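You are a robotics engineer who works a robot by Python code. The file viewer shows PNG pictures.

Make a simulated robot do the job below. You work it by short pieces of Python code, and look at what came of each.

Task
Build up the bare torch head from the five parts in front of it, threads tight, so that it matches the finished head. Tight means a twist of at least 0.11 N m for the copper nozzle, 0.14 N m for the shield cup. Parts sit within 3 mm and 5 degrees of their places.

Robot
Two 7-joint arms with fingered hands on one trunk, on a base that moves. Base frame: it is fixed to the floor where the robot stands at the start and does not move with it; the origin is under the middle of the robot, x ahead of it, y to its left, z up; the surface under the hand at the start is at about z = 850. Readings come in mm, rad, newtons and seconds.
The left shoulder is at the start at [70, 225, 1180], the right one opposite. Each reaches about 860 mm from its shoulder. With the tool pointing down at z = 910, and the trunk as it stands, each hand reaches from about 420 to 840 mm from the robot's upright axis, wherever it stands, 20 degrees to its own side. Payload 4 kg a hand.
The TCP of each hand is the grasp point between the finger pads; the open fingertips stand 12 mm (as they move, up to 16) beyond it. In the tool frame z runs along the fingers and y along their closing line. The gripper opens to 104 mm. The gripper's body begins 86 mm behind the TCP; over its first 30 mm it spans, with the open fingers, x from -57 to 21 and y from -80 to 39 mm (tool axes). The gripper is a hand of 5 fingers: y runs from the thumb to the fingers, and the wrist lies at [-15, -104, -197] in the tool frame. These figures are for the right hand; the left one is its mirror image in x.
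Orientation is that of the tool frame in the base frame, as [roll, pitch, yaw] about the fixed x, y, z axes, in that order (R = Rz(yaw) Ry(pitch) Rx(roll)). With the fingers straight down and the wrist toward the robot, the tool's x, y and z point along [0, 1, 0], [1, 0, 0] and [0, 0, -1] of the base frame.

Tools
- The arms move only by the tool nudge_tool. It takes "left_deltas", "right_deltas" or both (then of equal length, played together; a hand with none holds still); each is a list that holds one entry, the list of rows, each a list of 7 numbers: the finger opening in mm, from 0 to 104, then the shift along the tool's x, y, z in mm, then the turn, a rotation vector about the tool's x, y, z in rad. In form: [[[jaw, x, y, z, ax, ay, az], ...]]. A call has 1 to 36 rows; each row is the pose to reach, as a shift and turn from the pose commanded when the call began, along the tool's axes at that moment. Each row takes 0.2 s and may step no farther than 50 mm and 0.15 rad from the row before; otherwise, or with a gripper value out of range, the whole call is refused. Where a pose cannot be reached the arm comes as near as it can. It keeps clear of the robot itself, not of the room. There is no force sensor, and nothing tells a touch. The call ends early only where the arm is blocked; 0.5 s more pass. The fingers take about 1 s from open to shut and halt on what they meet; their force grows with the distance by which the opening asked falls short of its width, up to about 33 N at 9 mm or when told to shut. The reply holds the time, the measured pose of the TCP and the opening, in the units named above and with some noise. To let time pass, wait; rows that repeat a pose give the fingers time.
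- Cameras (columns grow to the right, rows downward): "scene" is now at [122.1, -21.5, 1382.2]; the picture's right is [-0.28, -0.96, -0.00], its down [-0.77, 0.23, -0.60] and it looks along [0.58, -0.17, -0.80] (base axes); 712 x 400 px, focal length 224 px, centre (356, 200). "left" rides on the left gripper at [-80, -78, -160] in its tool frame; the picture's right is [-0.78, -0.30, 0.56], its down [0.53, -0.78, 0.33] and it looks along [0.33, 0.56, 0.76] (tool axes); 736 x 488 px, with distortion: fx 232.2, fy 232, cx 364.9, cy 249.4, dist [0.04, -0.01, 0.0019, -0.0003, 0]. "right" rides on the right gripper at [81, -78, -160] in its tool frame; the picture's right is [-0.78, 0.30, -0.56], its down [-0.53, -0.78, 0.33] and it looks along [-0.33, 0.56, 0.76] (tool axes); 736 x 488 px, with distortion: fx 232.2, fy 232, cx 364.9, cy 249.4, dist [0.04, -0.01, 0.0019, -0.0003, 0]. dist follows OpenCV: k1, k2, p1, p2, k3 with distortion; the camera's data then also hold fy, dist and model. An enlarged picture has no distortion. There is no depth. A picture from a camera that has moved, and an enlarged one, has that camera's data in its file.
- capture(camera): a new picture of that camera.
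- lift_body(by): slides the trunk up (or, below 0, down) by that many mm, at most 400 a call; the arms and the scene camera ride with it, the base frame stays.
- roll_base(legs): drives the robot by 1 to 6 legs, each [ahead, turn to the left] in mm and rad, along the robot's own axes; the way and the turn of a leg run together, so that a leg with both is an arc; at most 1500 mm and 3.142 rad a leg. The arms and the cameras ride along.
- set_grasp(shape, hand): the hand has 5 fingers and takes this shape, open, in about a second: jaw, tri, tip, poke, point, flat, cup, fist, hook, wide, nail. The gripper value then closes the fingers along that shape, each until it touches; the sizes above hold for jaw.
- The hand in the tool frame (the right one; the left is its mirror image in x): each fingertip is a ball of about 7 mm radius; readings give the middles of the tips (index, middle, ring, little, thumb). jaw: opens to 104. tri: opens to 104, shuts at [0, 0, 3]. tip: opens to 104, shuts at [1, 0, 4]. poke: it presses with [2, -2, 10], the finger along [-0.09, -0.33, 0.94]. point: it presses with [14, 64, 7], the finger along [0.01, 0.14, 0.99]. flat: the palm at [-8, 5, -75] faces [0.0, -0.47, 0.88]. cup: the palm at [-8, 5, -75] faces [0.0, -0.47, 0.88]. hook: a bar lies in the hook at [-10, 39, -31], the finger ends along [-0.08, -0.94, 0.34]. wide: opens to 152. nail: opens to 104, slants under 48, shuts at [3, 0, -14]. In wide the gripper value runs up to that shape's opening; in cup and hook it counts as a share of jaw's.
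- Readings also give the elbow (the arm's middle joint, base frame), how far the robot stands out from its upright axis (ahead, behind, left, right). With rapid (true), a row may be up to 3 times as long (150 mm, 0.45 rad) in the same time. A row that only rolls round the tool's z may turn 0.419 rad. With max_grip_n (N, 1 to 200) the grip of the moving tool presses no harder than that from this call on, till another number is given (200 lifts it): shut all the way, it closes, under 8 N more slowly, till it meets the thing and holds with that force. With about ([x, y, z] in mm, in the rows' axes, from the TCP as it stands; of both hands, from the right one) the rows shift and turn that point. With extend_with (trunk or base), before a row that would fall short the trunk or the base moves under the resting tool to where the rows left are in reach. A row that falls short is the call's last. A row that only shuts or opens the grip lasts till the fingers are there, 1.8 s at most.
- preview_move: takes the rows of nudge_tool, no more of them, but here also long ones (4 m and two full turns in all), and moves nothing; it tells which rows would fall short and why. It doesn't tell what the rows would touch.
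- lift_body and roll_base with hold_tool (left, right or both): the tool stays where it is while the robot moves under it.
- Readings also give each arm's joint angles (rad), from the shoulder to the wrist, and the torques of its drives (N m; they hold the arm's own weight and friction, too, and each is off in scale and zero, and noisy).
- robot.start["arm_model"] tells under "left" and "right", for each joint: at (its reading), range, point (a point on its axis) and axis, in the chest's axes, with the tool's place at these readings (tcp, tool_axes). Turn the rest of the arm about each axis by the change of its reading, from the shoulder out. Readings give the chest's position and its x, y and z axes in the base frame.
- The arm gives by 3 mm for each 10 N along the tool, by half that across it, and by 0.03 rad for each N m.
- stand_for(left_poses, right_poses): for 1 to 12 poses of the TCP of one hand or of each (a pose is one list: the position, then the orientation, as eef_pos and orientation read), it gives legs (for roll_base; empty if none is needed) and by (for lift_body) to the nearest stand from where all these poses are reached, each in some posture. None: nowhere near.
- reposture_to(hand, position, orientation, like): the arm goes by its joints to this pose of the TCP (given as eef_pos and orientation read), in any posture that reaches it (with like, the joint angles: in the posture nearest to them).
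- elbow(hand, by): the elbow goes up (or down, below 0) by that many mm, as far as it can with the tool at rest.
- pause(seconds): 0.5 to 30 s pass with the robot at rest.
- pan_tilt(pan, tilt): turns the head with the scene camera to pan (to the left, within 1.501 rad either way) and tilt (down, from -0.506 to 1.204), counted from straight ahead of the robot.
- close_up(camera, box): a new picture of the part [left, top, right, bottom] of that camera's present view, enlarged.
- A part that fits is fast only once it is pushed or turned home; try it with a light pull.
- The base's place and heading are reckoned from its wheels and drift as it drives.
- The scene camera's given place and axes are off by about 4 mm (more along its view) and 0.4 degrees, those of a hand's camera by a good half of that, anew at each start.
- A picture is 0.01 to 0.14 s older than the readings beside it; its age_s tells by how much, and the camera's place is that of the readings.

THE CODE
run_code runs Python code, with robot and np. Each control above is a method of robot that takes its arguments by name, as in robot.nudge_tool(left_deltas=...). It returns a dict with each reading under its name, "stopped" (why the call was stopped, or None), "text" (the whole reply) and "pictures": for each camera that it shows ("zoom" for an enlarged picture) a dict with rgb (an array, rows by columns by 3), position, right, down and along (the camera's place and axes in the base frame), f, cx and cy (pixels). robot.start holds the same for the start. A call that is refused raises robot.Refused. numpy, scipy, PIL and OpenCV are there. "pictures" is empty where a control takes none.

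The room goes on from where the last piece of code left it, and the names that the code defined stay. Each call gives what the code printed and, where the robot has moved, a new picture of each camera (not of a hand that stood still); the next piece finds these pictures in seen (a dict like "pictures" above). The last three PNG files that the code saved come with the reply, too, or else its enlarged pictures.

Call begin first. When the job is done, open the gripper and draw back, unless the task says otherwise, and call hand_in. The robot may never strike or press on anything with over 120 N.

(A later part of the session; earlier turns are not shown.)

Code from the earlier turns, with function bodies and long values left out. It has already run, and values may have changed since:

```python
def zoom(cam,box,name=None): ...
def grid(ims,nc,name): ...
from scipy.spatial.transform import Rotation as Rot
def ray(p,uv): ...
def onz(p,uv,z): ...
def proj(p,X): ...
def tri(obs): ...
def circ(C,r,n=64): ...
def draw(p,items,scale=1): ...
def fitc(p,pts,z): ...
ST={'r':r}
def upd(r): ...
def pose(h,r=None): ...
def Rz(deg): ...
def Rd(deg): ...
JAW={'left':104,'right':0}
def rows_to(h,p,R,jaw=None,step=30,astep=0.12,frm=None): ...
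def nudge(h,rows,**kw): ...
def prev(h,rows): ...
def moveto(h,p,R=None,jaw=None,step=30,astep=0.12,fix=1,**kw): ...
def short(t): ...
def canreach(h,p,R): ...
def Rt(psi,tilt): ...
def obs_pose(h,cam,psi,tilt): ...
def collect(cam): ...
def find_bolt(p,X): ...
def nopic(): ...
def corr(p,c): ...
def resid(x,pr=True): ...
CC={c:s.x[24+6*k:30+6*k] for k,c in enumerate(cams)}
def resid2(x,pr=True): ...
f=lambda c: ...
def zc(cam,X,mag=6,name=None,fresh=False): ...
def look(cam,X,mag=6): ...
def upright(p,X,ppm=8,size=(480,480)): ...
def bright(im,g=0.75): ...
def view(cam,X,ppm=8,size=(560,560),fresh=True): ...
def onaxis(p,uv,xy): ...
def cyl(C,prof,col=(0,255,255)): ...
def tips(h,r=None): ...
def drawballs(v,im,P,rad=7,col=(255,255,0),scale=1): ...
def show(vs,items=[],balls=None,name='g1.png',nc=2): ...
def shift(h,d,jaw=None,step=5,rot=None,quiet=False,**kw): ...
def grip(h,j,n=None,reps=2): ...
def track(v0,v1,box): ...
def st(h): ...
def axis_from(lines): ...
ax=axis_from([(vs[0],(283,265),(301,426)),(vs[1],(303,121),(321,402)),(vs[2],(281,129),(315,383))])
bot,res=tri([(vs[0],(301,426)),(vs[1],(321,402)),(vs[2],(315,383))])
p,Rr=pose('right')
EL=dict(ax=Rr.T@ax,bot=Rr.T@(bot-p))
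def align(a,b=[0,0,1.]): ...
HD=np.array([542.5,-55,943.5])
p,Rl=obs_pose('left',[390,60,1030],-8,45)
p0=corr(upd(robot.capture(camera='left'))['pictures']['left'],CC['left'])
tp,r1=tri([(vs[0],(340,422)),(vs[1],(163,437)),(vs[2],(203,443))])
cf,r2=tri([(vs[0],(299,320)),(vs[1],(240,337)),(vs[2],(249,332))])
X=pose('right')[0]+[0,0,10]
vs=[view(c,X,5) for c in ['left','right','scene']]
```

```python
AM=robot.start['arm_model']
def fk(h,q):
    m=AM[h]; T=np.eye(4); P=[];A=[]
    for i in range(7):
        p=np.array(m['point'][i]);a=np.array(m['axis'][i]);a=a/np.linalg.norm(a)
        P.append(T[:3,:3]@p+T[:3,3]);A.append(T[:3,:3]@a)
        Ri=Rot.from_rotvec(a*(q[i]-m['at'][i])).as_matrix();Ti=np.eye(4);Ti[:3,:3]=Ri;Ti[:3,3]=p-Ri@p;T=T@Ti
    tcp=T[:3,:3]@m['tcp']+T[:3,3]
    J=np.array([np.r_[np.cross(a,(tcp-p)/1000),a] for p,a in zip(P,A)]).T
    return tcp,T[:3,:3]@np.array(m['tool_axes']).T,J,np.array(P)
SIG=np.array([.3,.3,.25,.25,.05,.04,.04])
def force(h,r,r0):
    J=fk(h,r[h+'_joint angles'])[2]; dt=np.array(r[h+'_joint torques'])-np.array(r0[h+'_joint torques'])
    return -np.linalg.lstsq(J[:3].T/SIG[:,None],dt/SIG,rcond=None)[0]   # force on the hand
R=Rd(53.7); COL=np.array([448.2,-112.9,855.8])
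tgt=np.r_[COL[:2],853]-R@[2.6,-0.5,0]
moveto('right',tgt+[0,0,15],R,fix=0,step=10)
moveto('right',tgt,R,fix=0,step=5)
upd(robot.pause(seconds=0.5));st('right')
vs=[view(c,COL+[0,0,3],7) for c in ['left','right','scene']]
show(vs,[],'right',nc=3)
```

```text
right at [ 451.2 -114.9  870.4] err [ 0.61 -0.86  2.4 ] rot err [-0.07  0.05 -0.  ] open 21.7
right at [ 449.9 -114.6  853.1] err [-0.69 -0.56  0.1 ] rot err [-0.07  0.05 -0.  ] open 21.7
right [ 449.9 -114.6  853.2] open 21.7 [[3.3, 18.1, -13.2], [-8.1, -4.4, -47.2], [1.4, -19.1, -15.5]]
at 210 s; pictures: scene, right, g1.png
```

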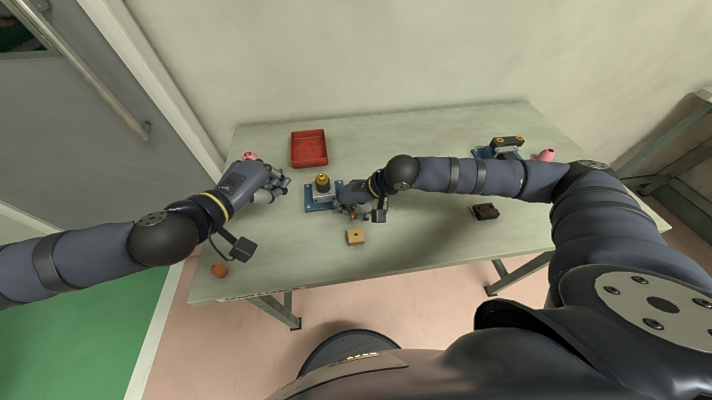

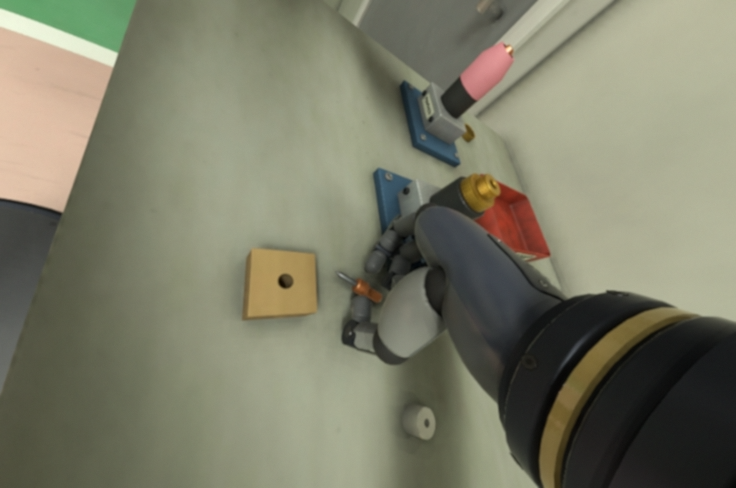

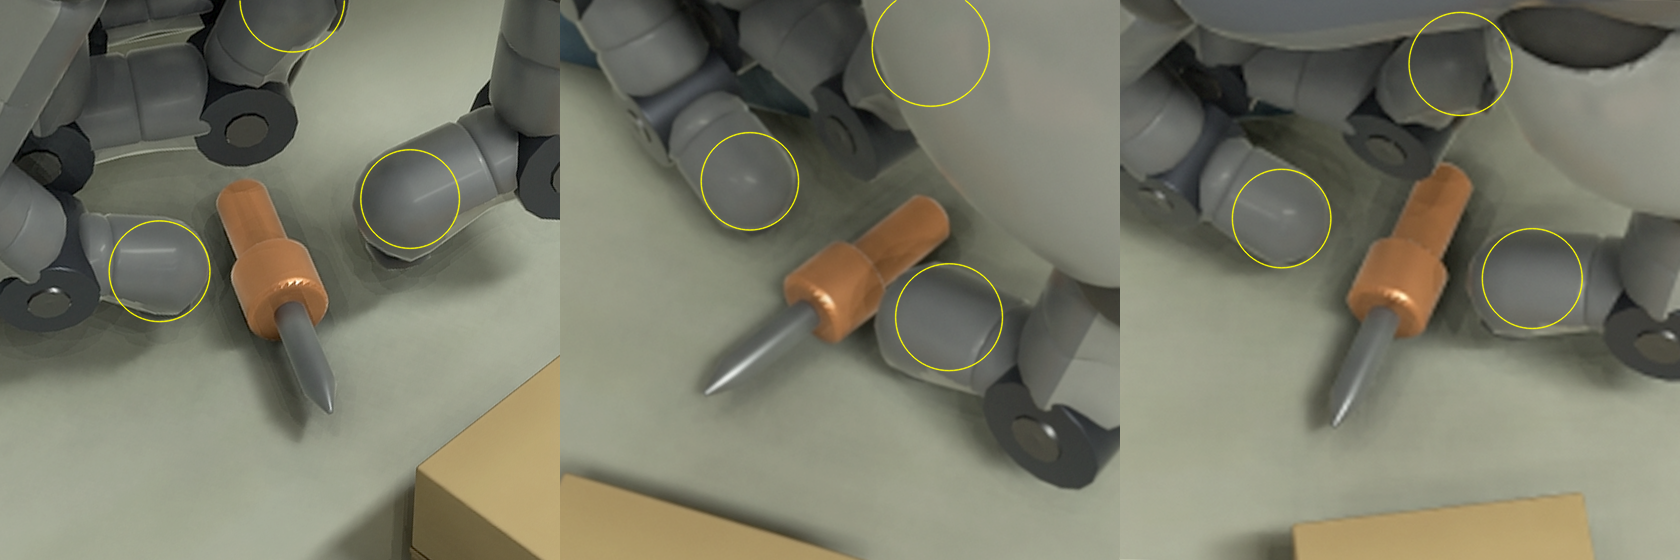

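```python
bi,r1=tri([(vs[0],(157,265)),(vs[1],(188,180)),(vs[2],(157,213))]);bt,r2=tri([(vs[0],(408,203)),(vs[1],(373,322)),(vs[2],(405,285))]);cc,r3=tri([(vs[0],(280,288)),(vs[1],(277,290)),(vs[2],(277,287))])
print(bi,r1,bt,r2,cc,r3,R.T@(cc-bi),R.T@(cc-bt))
r0=shift('right',[0,0,-2])
for k in range(4):
    r=shift('right',[0,0,-1.5]);F=force('right',r,r0);print('   F',F,np.array(r['right_joint torques']))
    if F[2]>3: break
vs=[view(c,COL+[0,0,3],7) for c in ['left','right','scene']]
show(vs,[],None,nc=3)
```

```text
[458.11 -97.81 867.16] [0.3, 0.53, 0.39] [ 436.25 -127.49  869.42] [0.4, 0.42, 0.28] [ 447.82 -112.52  857.43] [0.22, 0.37, 0.21] [ -0.41 -17.94   9.73] [-0.46 18.91 11.99]
right at [ 449.8 -113.8  850.1] moved [-0.1  0.8 -3.1] open 21.7
right at [ 450.2 -115.2  846.8] moved [ 0.4 -1.4 -3.3] open 21.7
   F [-0.44  0.16  0.25] [12.07  2.1   9.36  1.41 -0.29  0.95  0.15]
right at [ 450.2 -114.9  847.7] moved [0.  0.3 0.9] open 21.7
   F [-0.69  0.03  0.38] [12.26  1.53  9.47  1.39 -0.34  0.95  0.17]
right at [ 449.  -115.   844.9] moved [-1.2 -0.1 -2.8] open 21.7
   F [ 0.    0.14 -0.21] [12.08  2.15  9.45  1.41 -0.19  0.98  0.16]
right at [ 450.2 -113.   843.2] moved [ 1.2  2.  -1.7] open 21.7
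   F [-0.76 -0.17  0.53] [12.25  1.52  9.43  1.34 -0.33  0.98  0.18]
at 213 s; pictures: scene, right, g1.png
```

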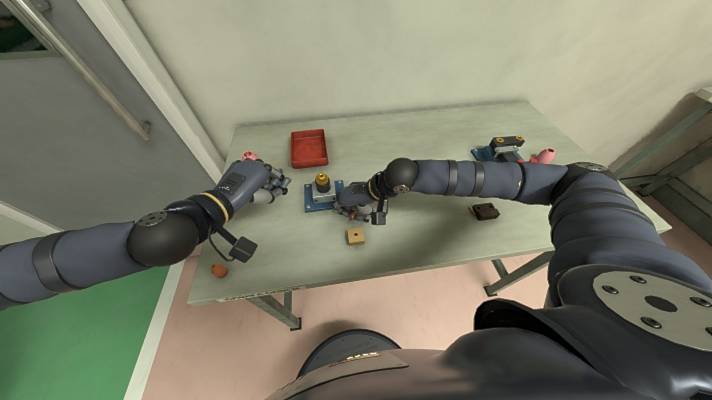

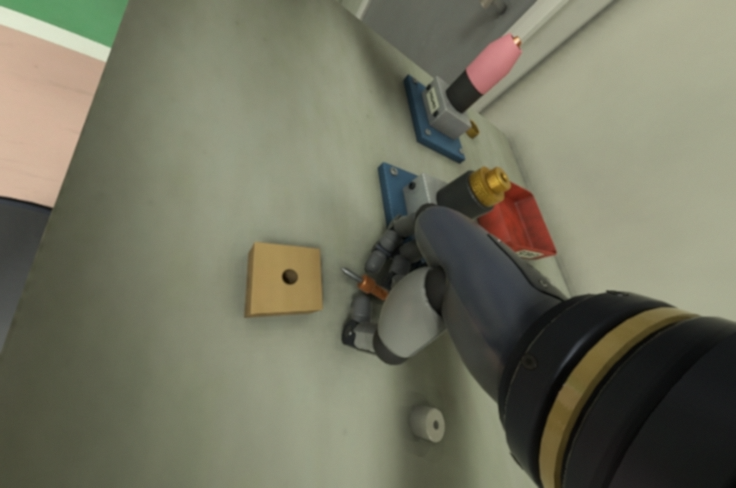

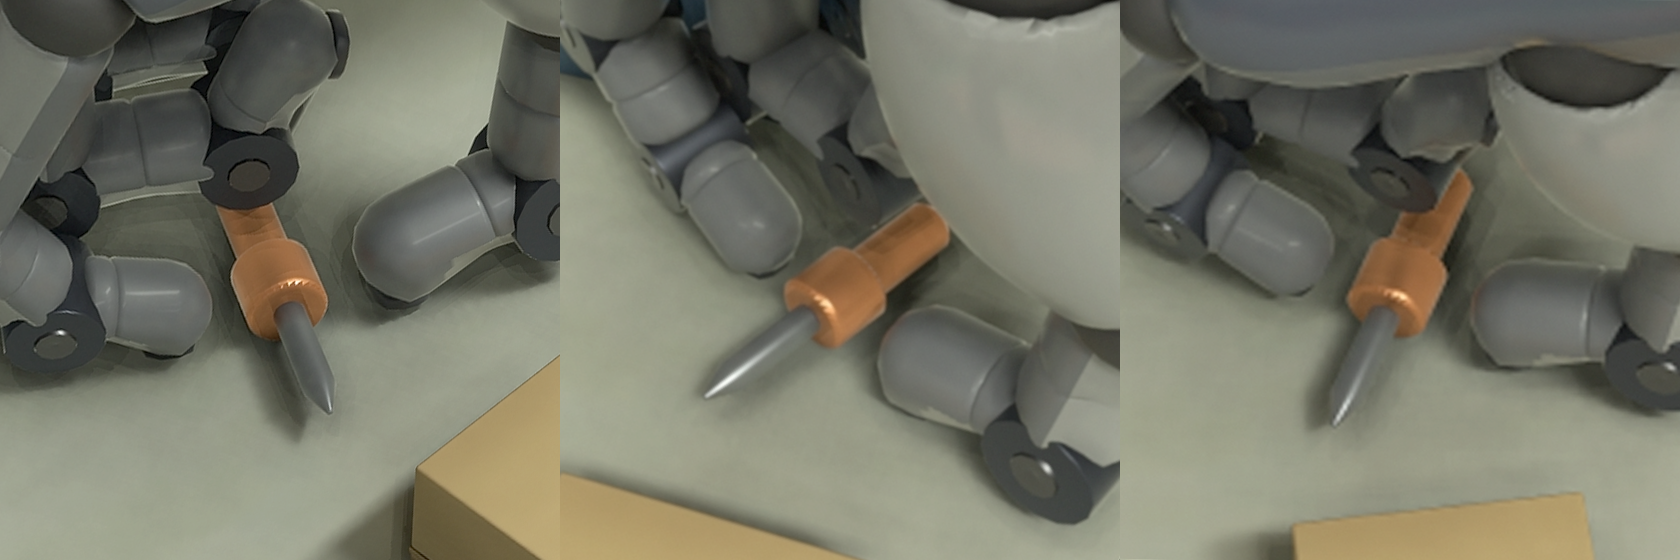

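```python
for k in range(4):
    r=shift('right',[0,0,-1]);F=force('right',r,r0);print('   F',F,np.array(r['right_joint torques']),np.array(r['right_fingertips'])[[0,4]].tolist())
    if F[2]>2: break
vs=[view(c,COL+[0,0,3],7) for c in ['left','right','scene']]
show(vs,[],None,nc=3)
```

```text
right at [ 450.5 -112.8  842.7] moved [ 0.3  0.2 -0.5] open 21.6
   F [-0.01  0.41  1.83] [11.63  1.62  8.63  1.31 -0.25  0.68  0.16] [[2.6, 18.7, -13.8], [1.4, -19.1, -15.5]]
right at [ 450.2 -112.7  842.7] moved [-0.3  0.1  0. ] open 22.3
   F [0.21 0.02 4.  ] [10.85  1.68  7.58  1.28 -0.18  0.52  0.14] [[2.6, 18.7, -13.8], [1.4, -19.1, -15.5]]
at 213 s; pictures: scene, g1.png
```

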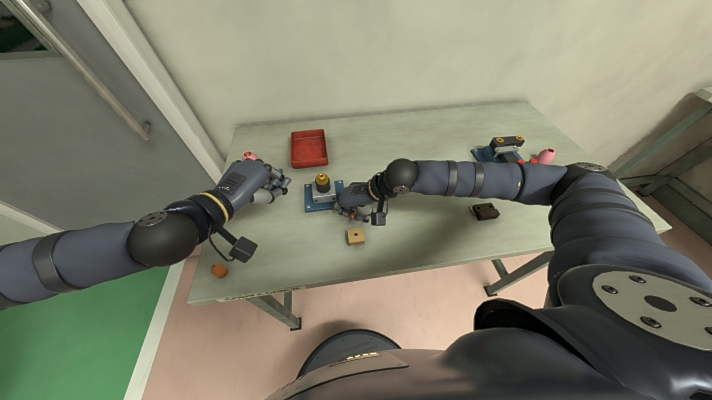

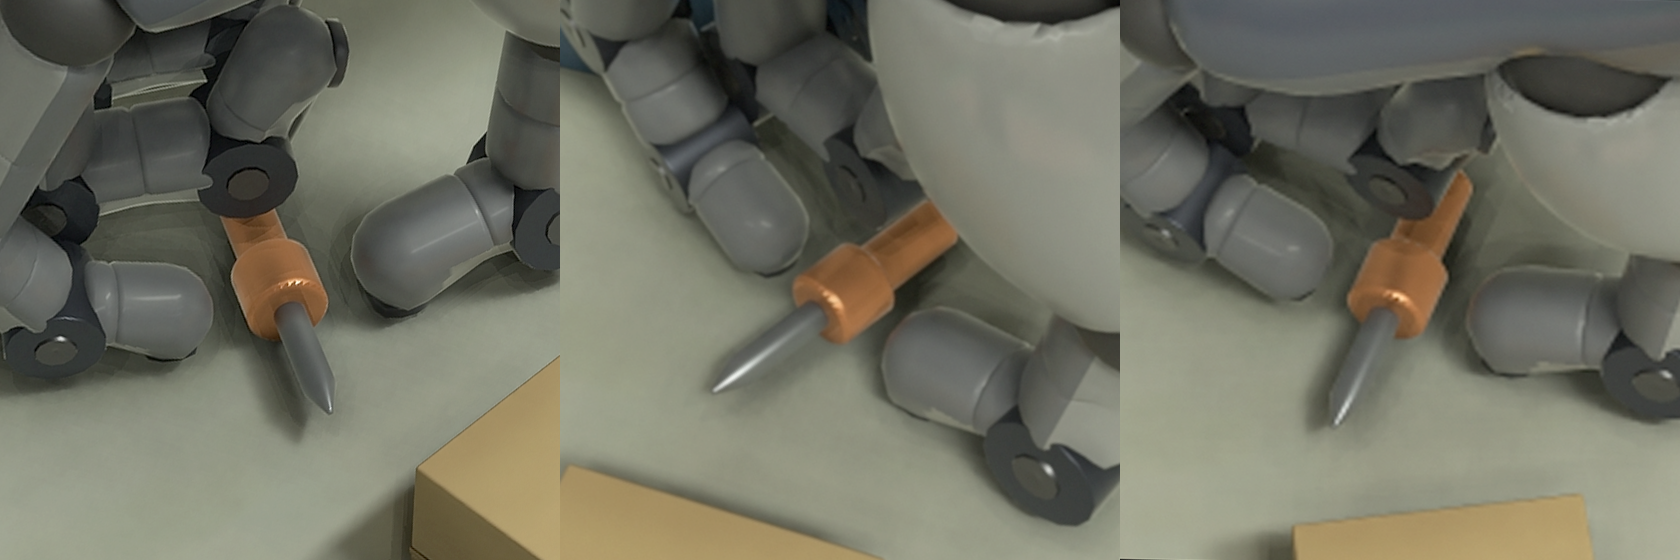

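```python
grip('right',0,5,1);st('right')
r=upd(robot.pause(seconds=0.5));st('right');print(force('right',r,r0))
vs=[view(c,COL+[0,0,3],7) for c in ['left','right','scene']]
shift('right',[0,0,8],step=4);st('right')
upd(robot.pause(seconds=1.5));st('right')
vs+=[view(c,COL+[0,0,8],7) for c in ['left','right','scene']]
show(vs,[],None,nc=3)
```

```text
open 13.8 [[3.4, 11.3, -13.9], [-8.1, -4.4, -47.2], [2.1, -14.6, -15.3]]
right [ 450.1 -112.2  842.8] open 13.8 [[3.4, 11.3, -13.9], [-8.1, -4.4, -47.2], [2.1, -14.6, -15.3]]
right [ 450.  -112.3  842.6] open 9.5 [[3.4, 10.1, -13.9], [-8.5, -3.3, -49.2], [2.7, -12.9, -16.1]]
[0.25 0.79 4.05]
right at [ 449.8 -114.3  851.4] moved [-0.2 -2.   8.8] open 7.3
right [ 449.8 -114.3  851.4] open 7.3 [[3.8, 10.5, -13.9], [-7.7, -2.4, -56.2], [2.6, -13.3, -14.8]]
right [ 449.9 -114.2  851.2] open 7.0 [[3.8, 10.5, -13.9], [-8.0, -2.9, -57.2], [2.6, -13.3, -14.8]]
at 217 s; pictures: scene, right, g1.png
```

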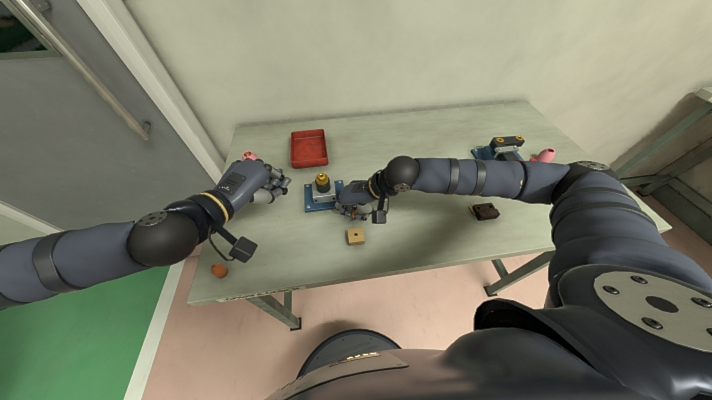

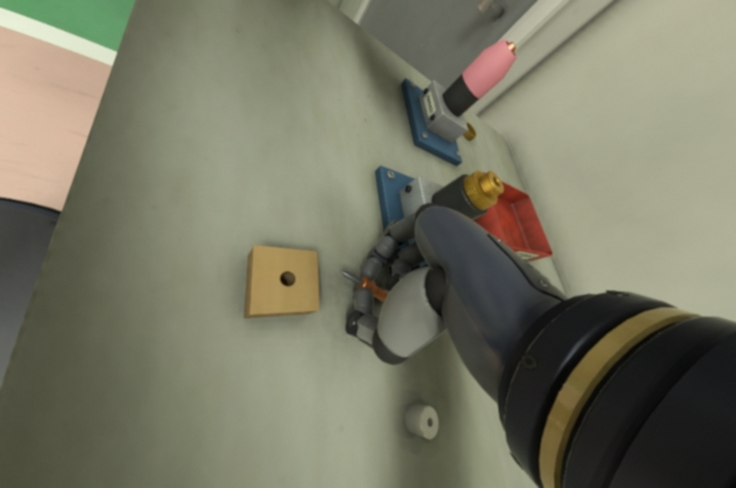

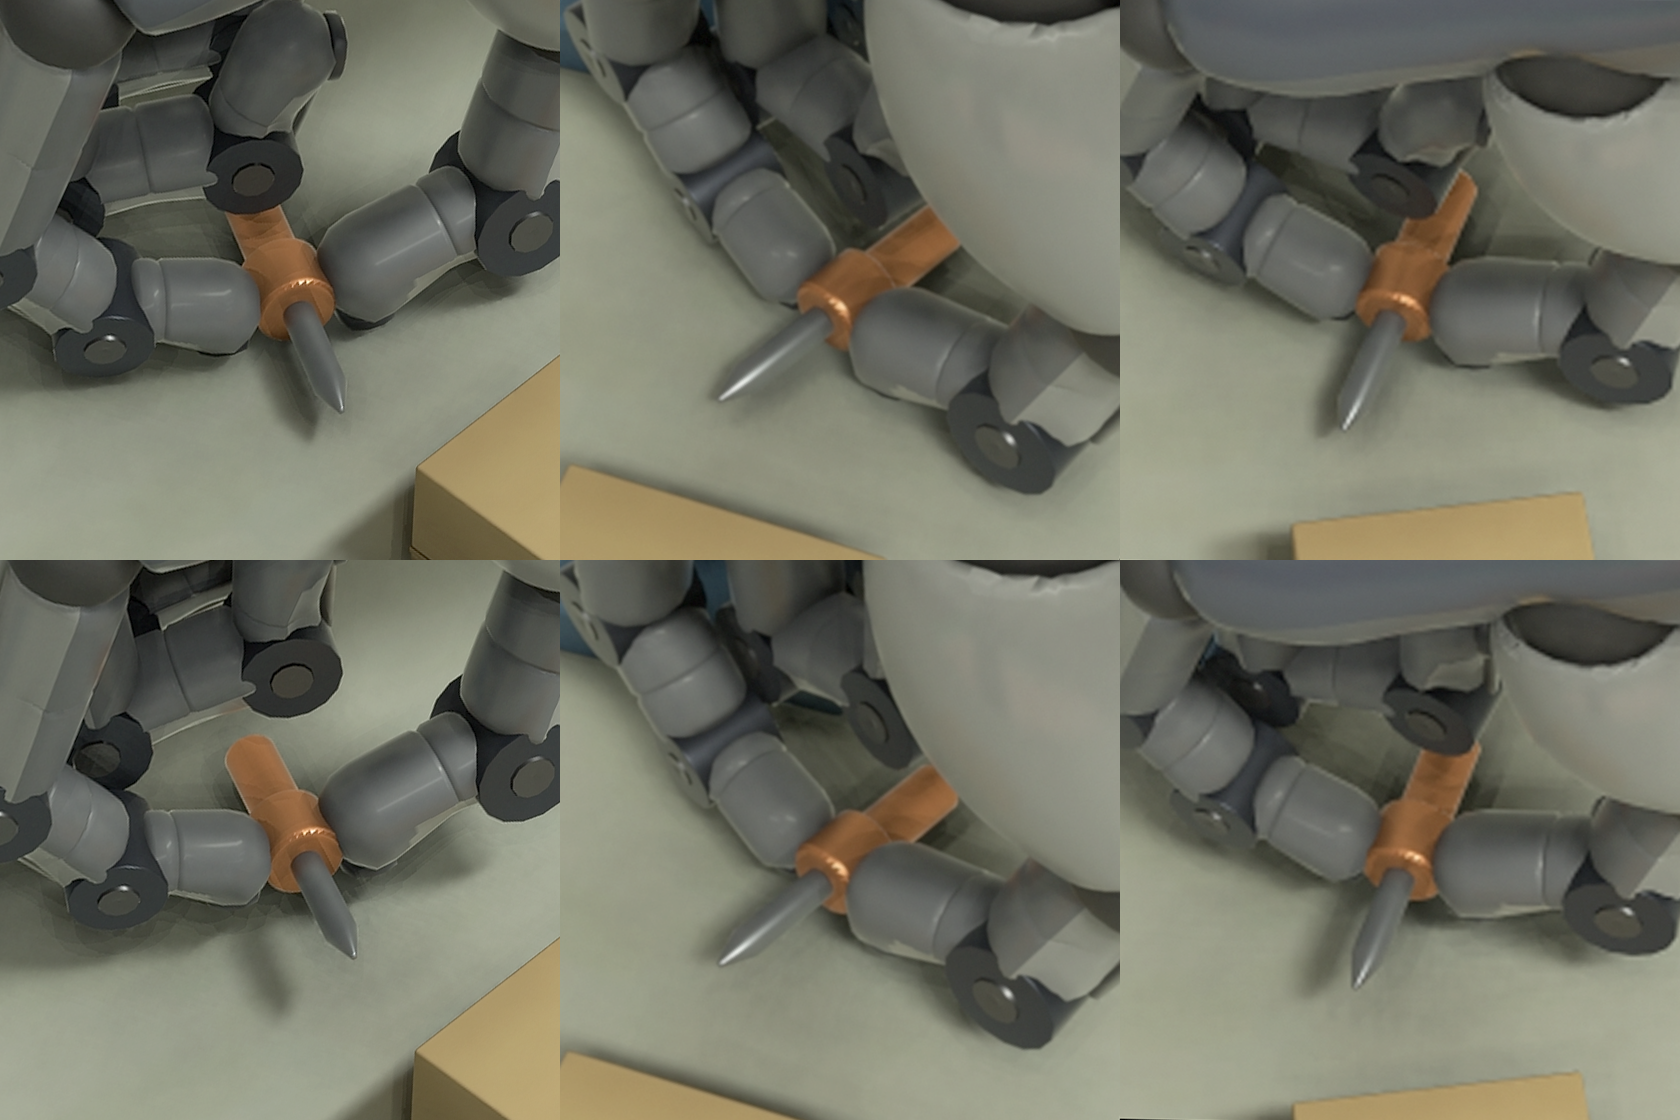

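```python
v1=vs[3:]
upd(robot.pause(seconds=10));st('right')
v2=[view(c,COL+[0,0,8],7) for c in ['left','right','scene']]
show(v1+v2,[],None,nc=3)
def Rh(phi):
    z=np.array([np.cos(np.radians(phi)),np.sin(np.radians(phi)),0]);x=np.array([0,0,1.]);return np.stack([x,np.cross(z,x),z],1)
def chain(h,wps,step=40,astep=0.14):
    p0,Rc=pose(h);rows=[];pp,RR=p0,Rc
    for p,R_ in wps:
        p=np.array(p,float);w=Rot.from_matrix(RR.T@R_).as_rotvec()
        n=int(max(1,np.ceil(np.linalg.norm(p-pp)/step),np.ceil(np.linalg.norm(w)/astep)))
        for k in range(1,n+1):
            q=pp+(p-pp)*k/n;Q=RR@Rot.from_rotvec(w*k/n).as_matrix()
            rows.append([JAW[h],*(Rc.T@(q-p0)),*Rot.from_matrix(Rc.T@Q).as_rotvec()])
        pp,RR=p,R_
    return rows
for phi in [100,80,60,40]:
    rows=chain('right',[([450,-130,930],R),([490,-130,1000],Rh(phi)),([542,-45,990],Rh(phi)),([542,-45,950],Rh(phi))])
    print(phi,len(rows),short(prev('right',rows)['text']))
```

```text
right [ 450.  -114.3  851.2] open 7.2 [[3.1, 9.5, -14.2], [-8.0, -2.9, -57.2], [3.1, -12.9, -14.5]]
100 20 every row is in reach
80 21 every row is in reach
60 22 every row is in reach
40 23 every row is in reach
at 227 s; pictures: scene, g1.png
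```

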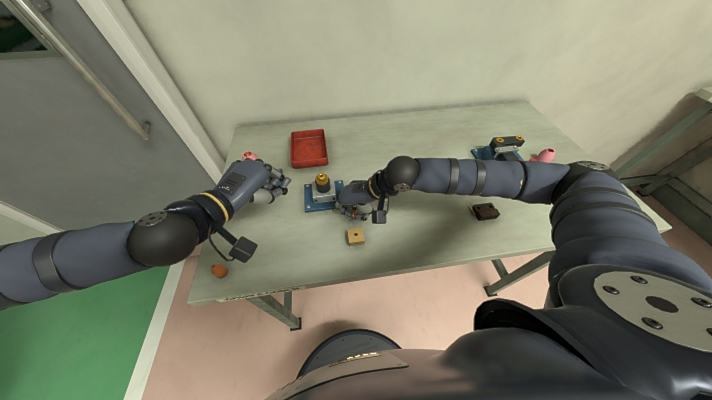

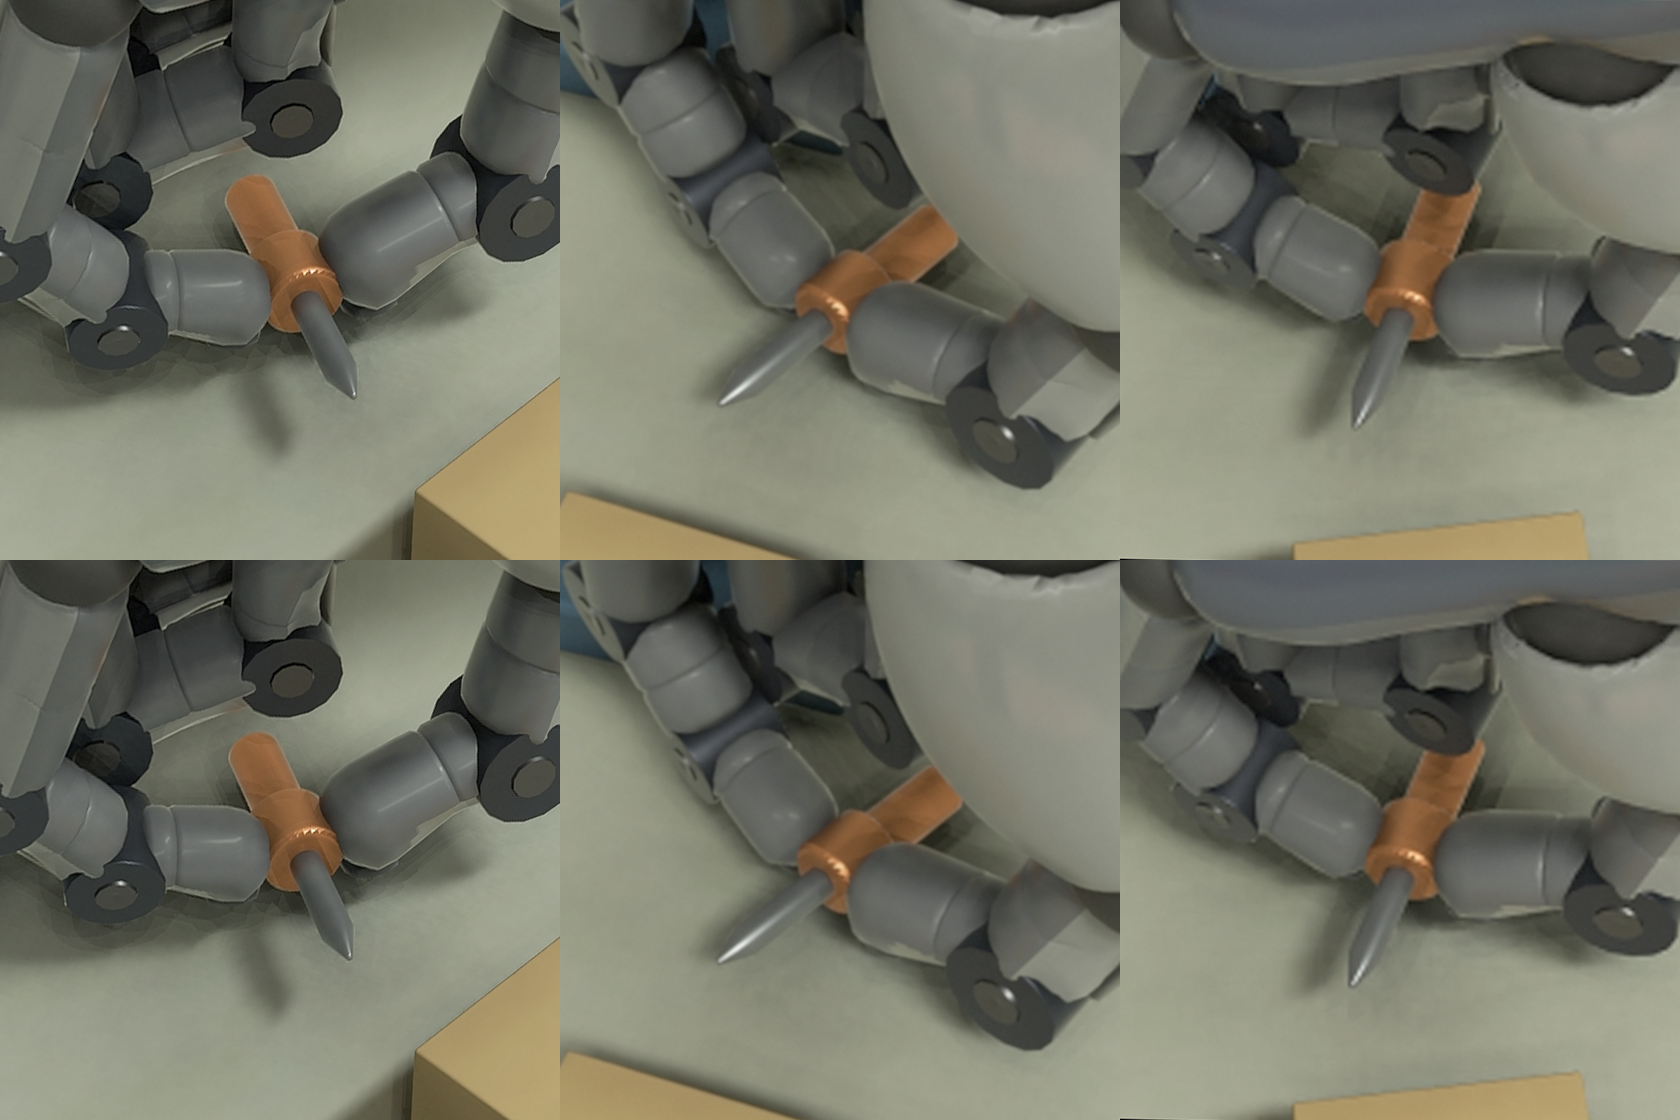

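```python
p,Rl=obs_pose('left',[390,60,1025],-8,45)
moveto('left',p,Rl,fix=0)
rows=chain('right',[([450,-125,900],R),([455,-150,940],R),([480,-140,985],Rh(80))],step=20,astep=0.1);print(len(rows))
nudge('right',rows);st('right')
p,Rr=pose('right');X=p+Rr@[0,0,-14]
vs=[view(c,X,6) for c in ['left','right','scene']]
show(vs,[],None,nc=3)
```

```text
left at [567.7 118.7 968.4] err [-0.09  2.9   1.38] rot err [-0.2  -0.16  0.11] open 0.0
25
right [ 477.3 -139.6  983.2] open 7.0 [[4.0, 9.0, -14.5], [-8.0, -2.9, -57.2], [2.1, -13.0, -14.9]]
at 234 s; pictures: scene, right, left, g1.png
```

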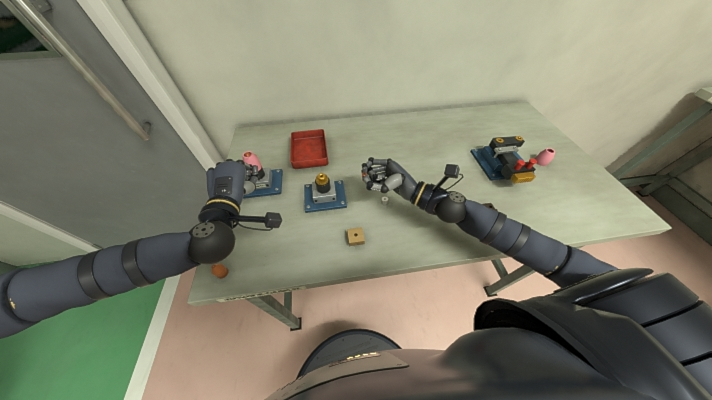

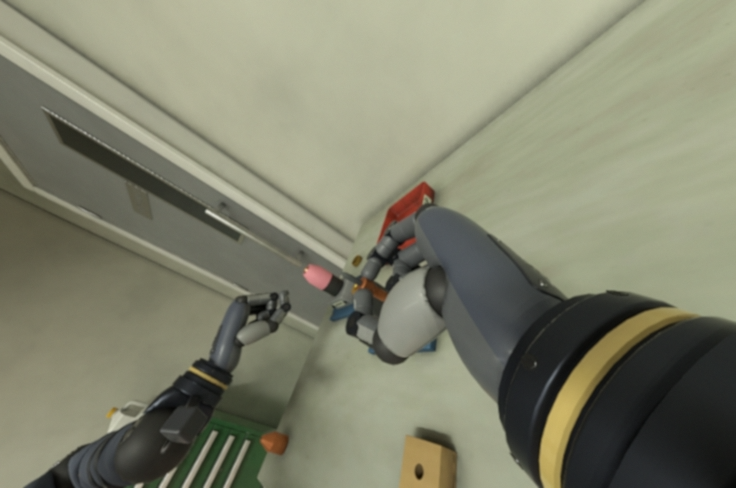

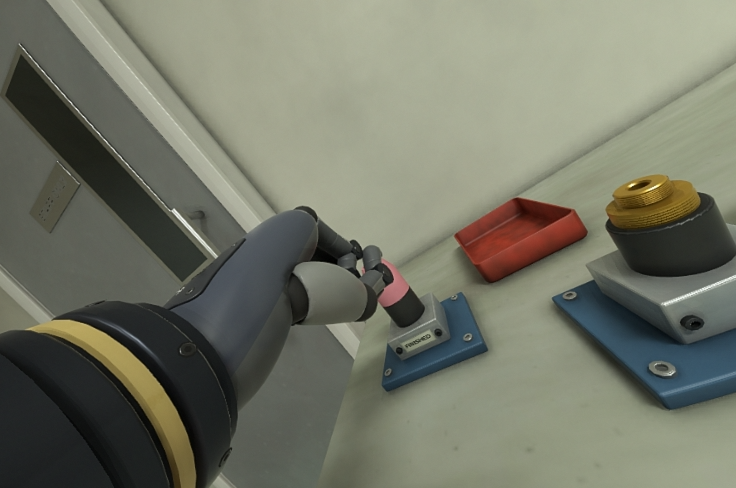

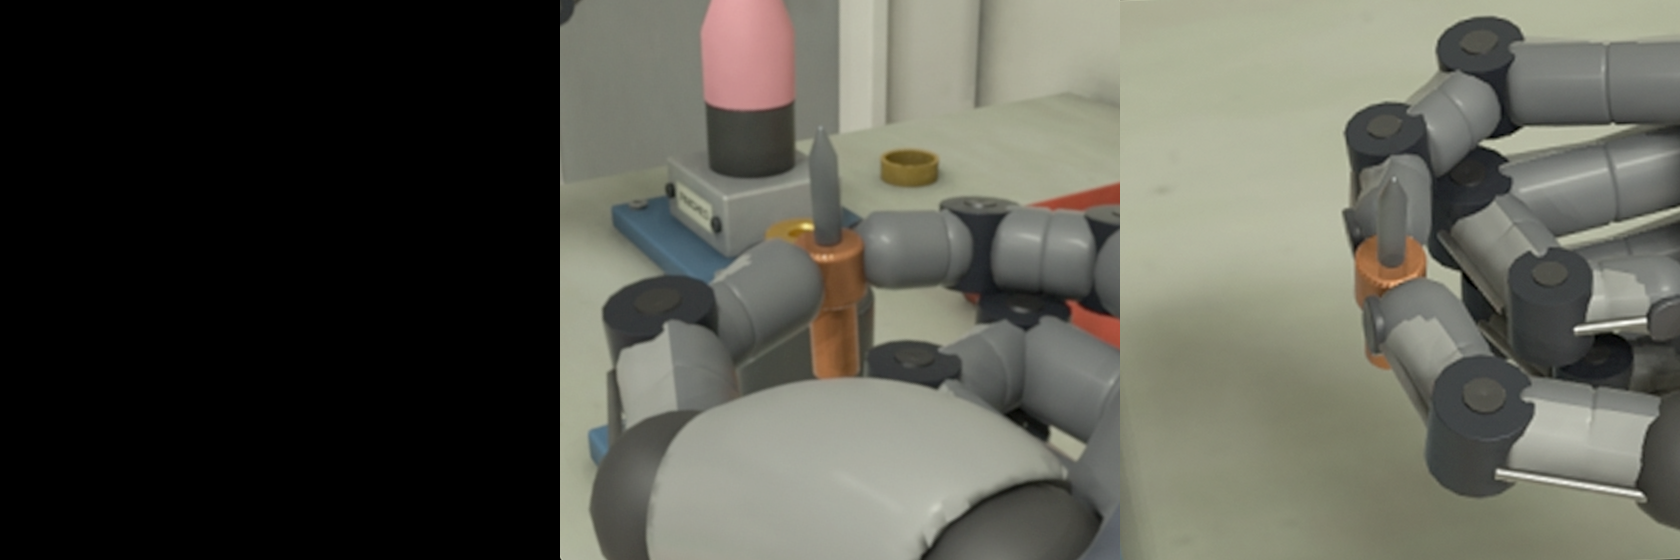

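```python
R=Rh(80)
tgt=HD+[0,0,30]-R@[3,-1.5,-14]
moveto('right',tgt+[0,-5,12],R,fix=0,step=20)
moveto('right',tgt,R,fix=0,step=5);st('right')
vs=[view(c,HD+[0,0,22],8,(560,640)) for c in ['left','right','scene']]
show(vs,[],None,nc=3)
```

```text
right at [548.3 -45.  983.7] err [1.89 1.47 1.2 ] rot err [-0.33  0.3  -0.04] open 7.0
right at [546.7 -43.4 970.1] err [ 0.29 -1.93 -0.4 ] rot err [ 0.12  0.11 -0.04] open 7.0
right [546.7 -43.4 970.1] open 7.0 [[4.0, 9.0, -14.5], [-8.0, -2.9, -57.2], [2.1, -13.0, -14.9]]
at 237 s; pictures: scene, right, g1.png
```

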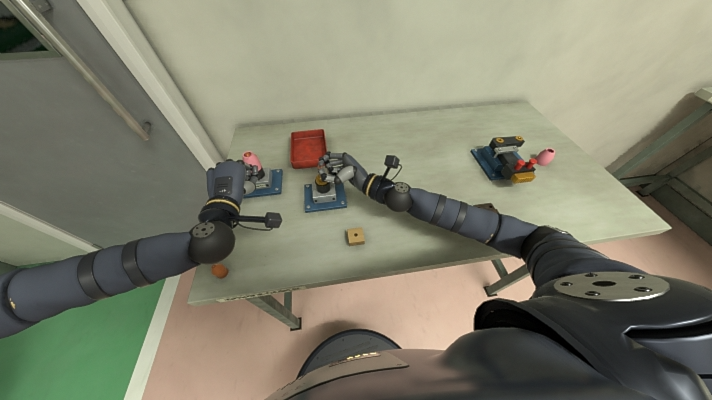

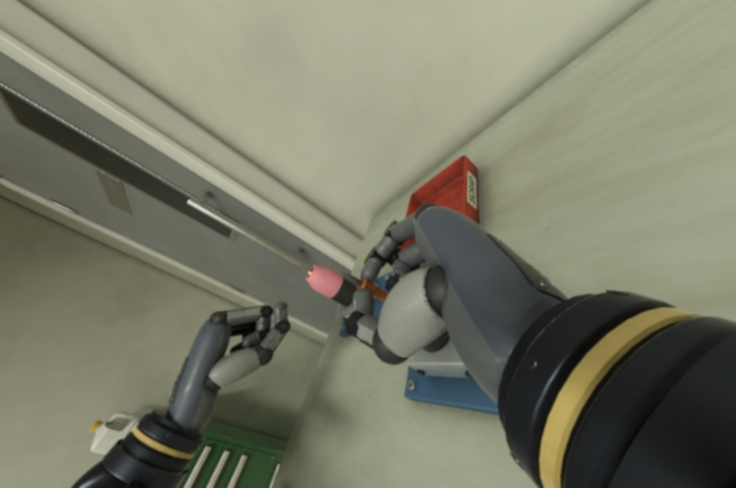

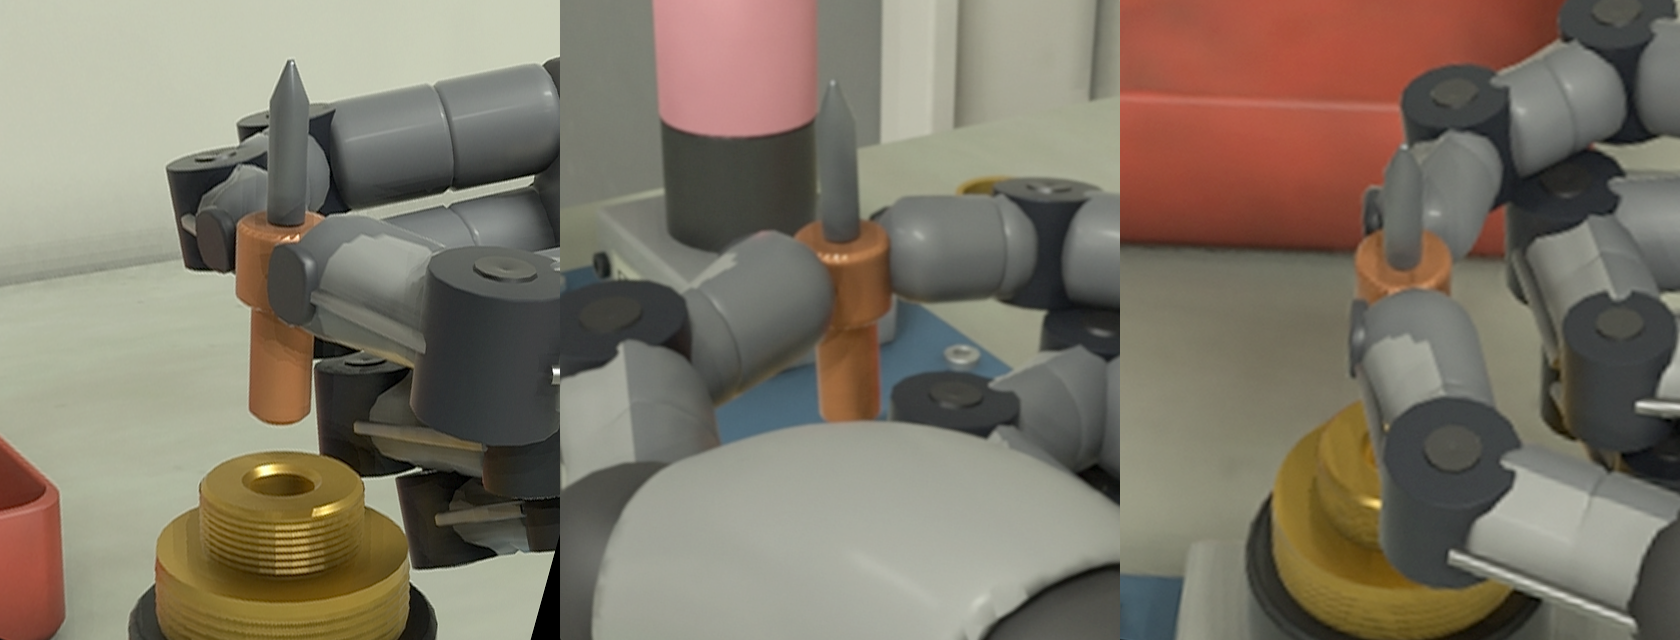

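```python
def adjust(h,d,rot=(0,0,0),about=None,step=3,astep=0.05,quiet=False):
    p,R_=pose(h);Q=Rot.from_rotvec(rot,degrees=True).as_matrix();C=p if about is None else np.array(about)
    r=nudge(h,rows_to(h,C+Q@(p-C)+np.array(d,float),Q@R_,None,step,astep))
    if not quiet: st(h)
    return r
r0=adjust('right',[0,0.45,-6],[0.2,3.1,0],HD+[1,0,28])
vs=[view(c,HD+[0,0,15],10,(560,640)) for c in ['left','right','scene']]
show(vs,[],None,nc=3)
```

```text
right [544.3 -42.3 962.1] open 6.9 [[4.0, 9.0, -14.5], [-8.0, -2.9, -57.2], [2.1, -13.0, -14.9]]
at 238 s; pictures: scene, right, g1.png
```

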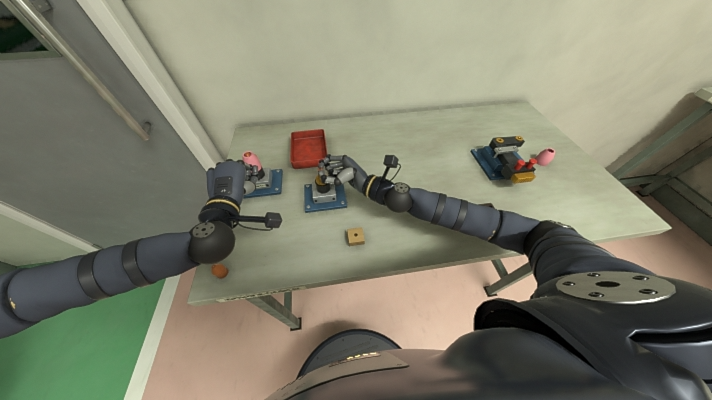

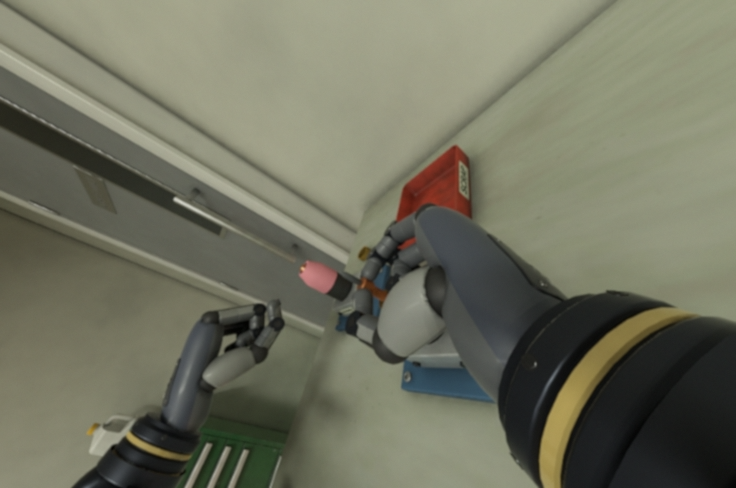

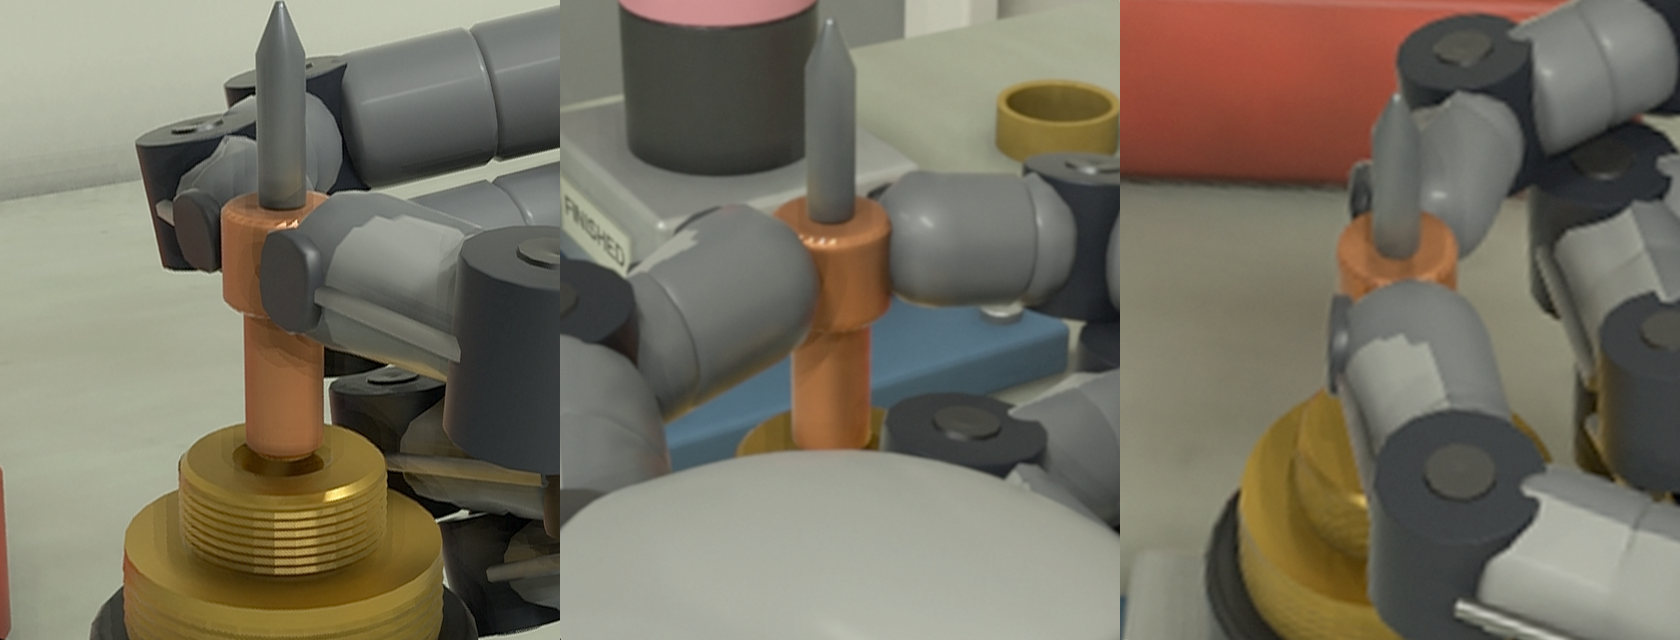

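```python
def feed(h,n,dz,r0,fmax=3,d=(0,0)):
    for k in range(n):
        r=shift(h,[d[0] if k==0 else 0,d[1] if k==0 else 0,-dz],quiet=True);F=force(h,r,r0);print(pose(h)[0],'F',F)
        if np.linalg.norm(F)>fmax: return False
    return True
feed('right',5,1.5,r0,3,(0.3,-0.2))
vs=[view(c,HD+[0,0,12],10,(560,640)) for c in ['left','right','scene']]
show(vs,[],None,nc=3)
```

```text
[544.9 -41.9 961.6] F [ 0.02 -0.18  0.36]
[545.9 -43.3 960.2] F [-0.09 -0.    0.37]
[546.8 -42.  959.7] F [-0.42 -0.48  0.36]
[546.2 -43.5 958.1] F [-0.47 -0.54  0.36]
[546.  -43.7 955.4] F [-0.81 -0.91  0.47]
at 240 s; pictures: scene, right, g1.png
```

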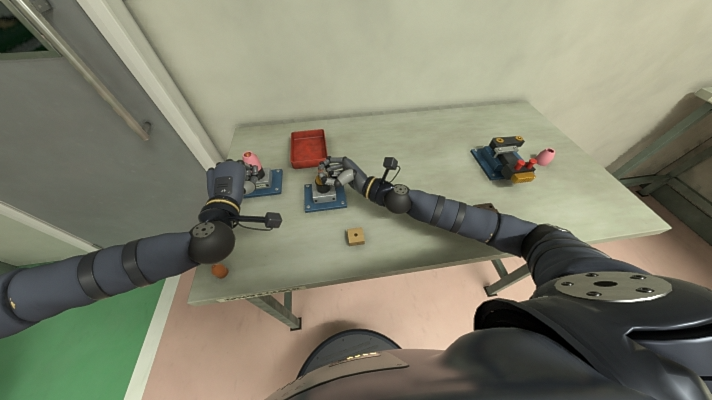

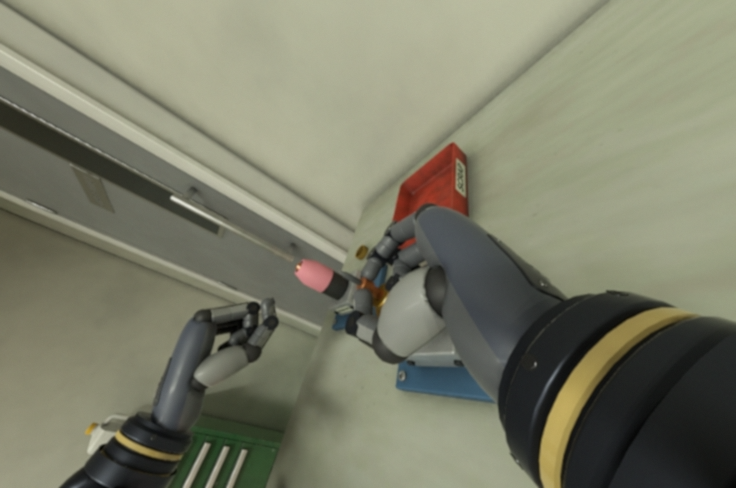

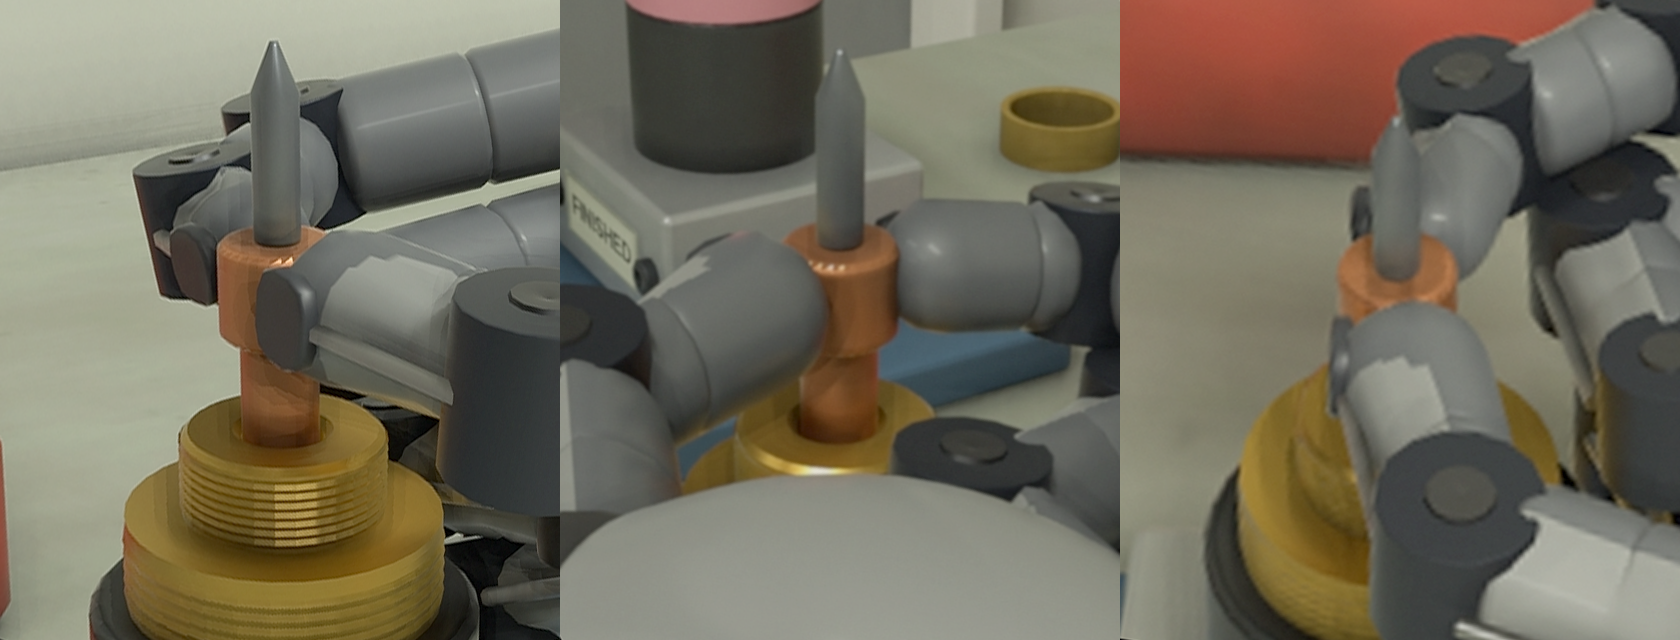

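```python
ok=feed('right',3,1.4,r0,3.5,(-0.2,-0.2))
vs=[view(c,HD+[0,0,12],8,(560,560)) for c in ['left','right','scene']]
if ok:
    grip('right',17,reps=3);upd(robot.pause(seconds=0.7));print(force('right',ST['r'],r0))
    vs+=[view(c,HD+[0,0,12],8,(560,560)) for c in ['left','right','scene']]
show(vs,[],None,nc=3)
```

```text
[546.1 -43.2 954.6] F [-0.54 -0.87  0.54]
[544.7 -42.9 953.6] F [-0.23 -0.55  0.49]
[546.2 -43.  950.3] F [-0.16 -0.35  0.53]
open 16.6 [[2.6, 16.4, -13.0], [-9.0, -4.4, -48.4], [3.3, -16.3, -14.4]]
[-0.28 -1.87  1.15]
at 244 s; pictures: scene, right, g1.png
```

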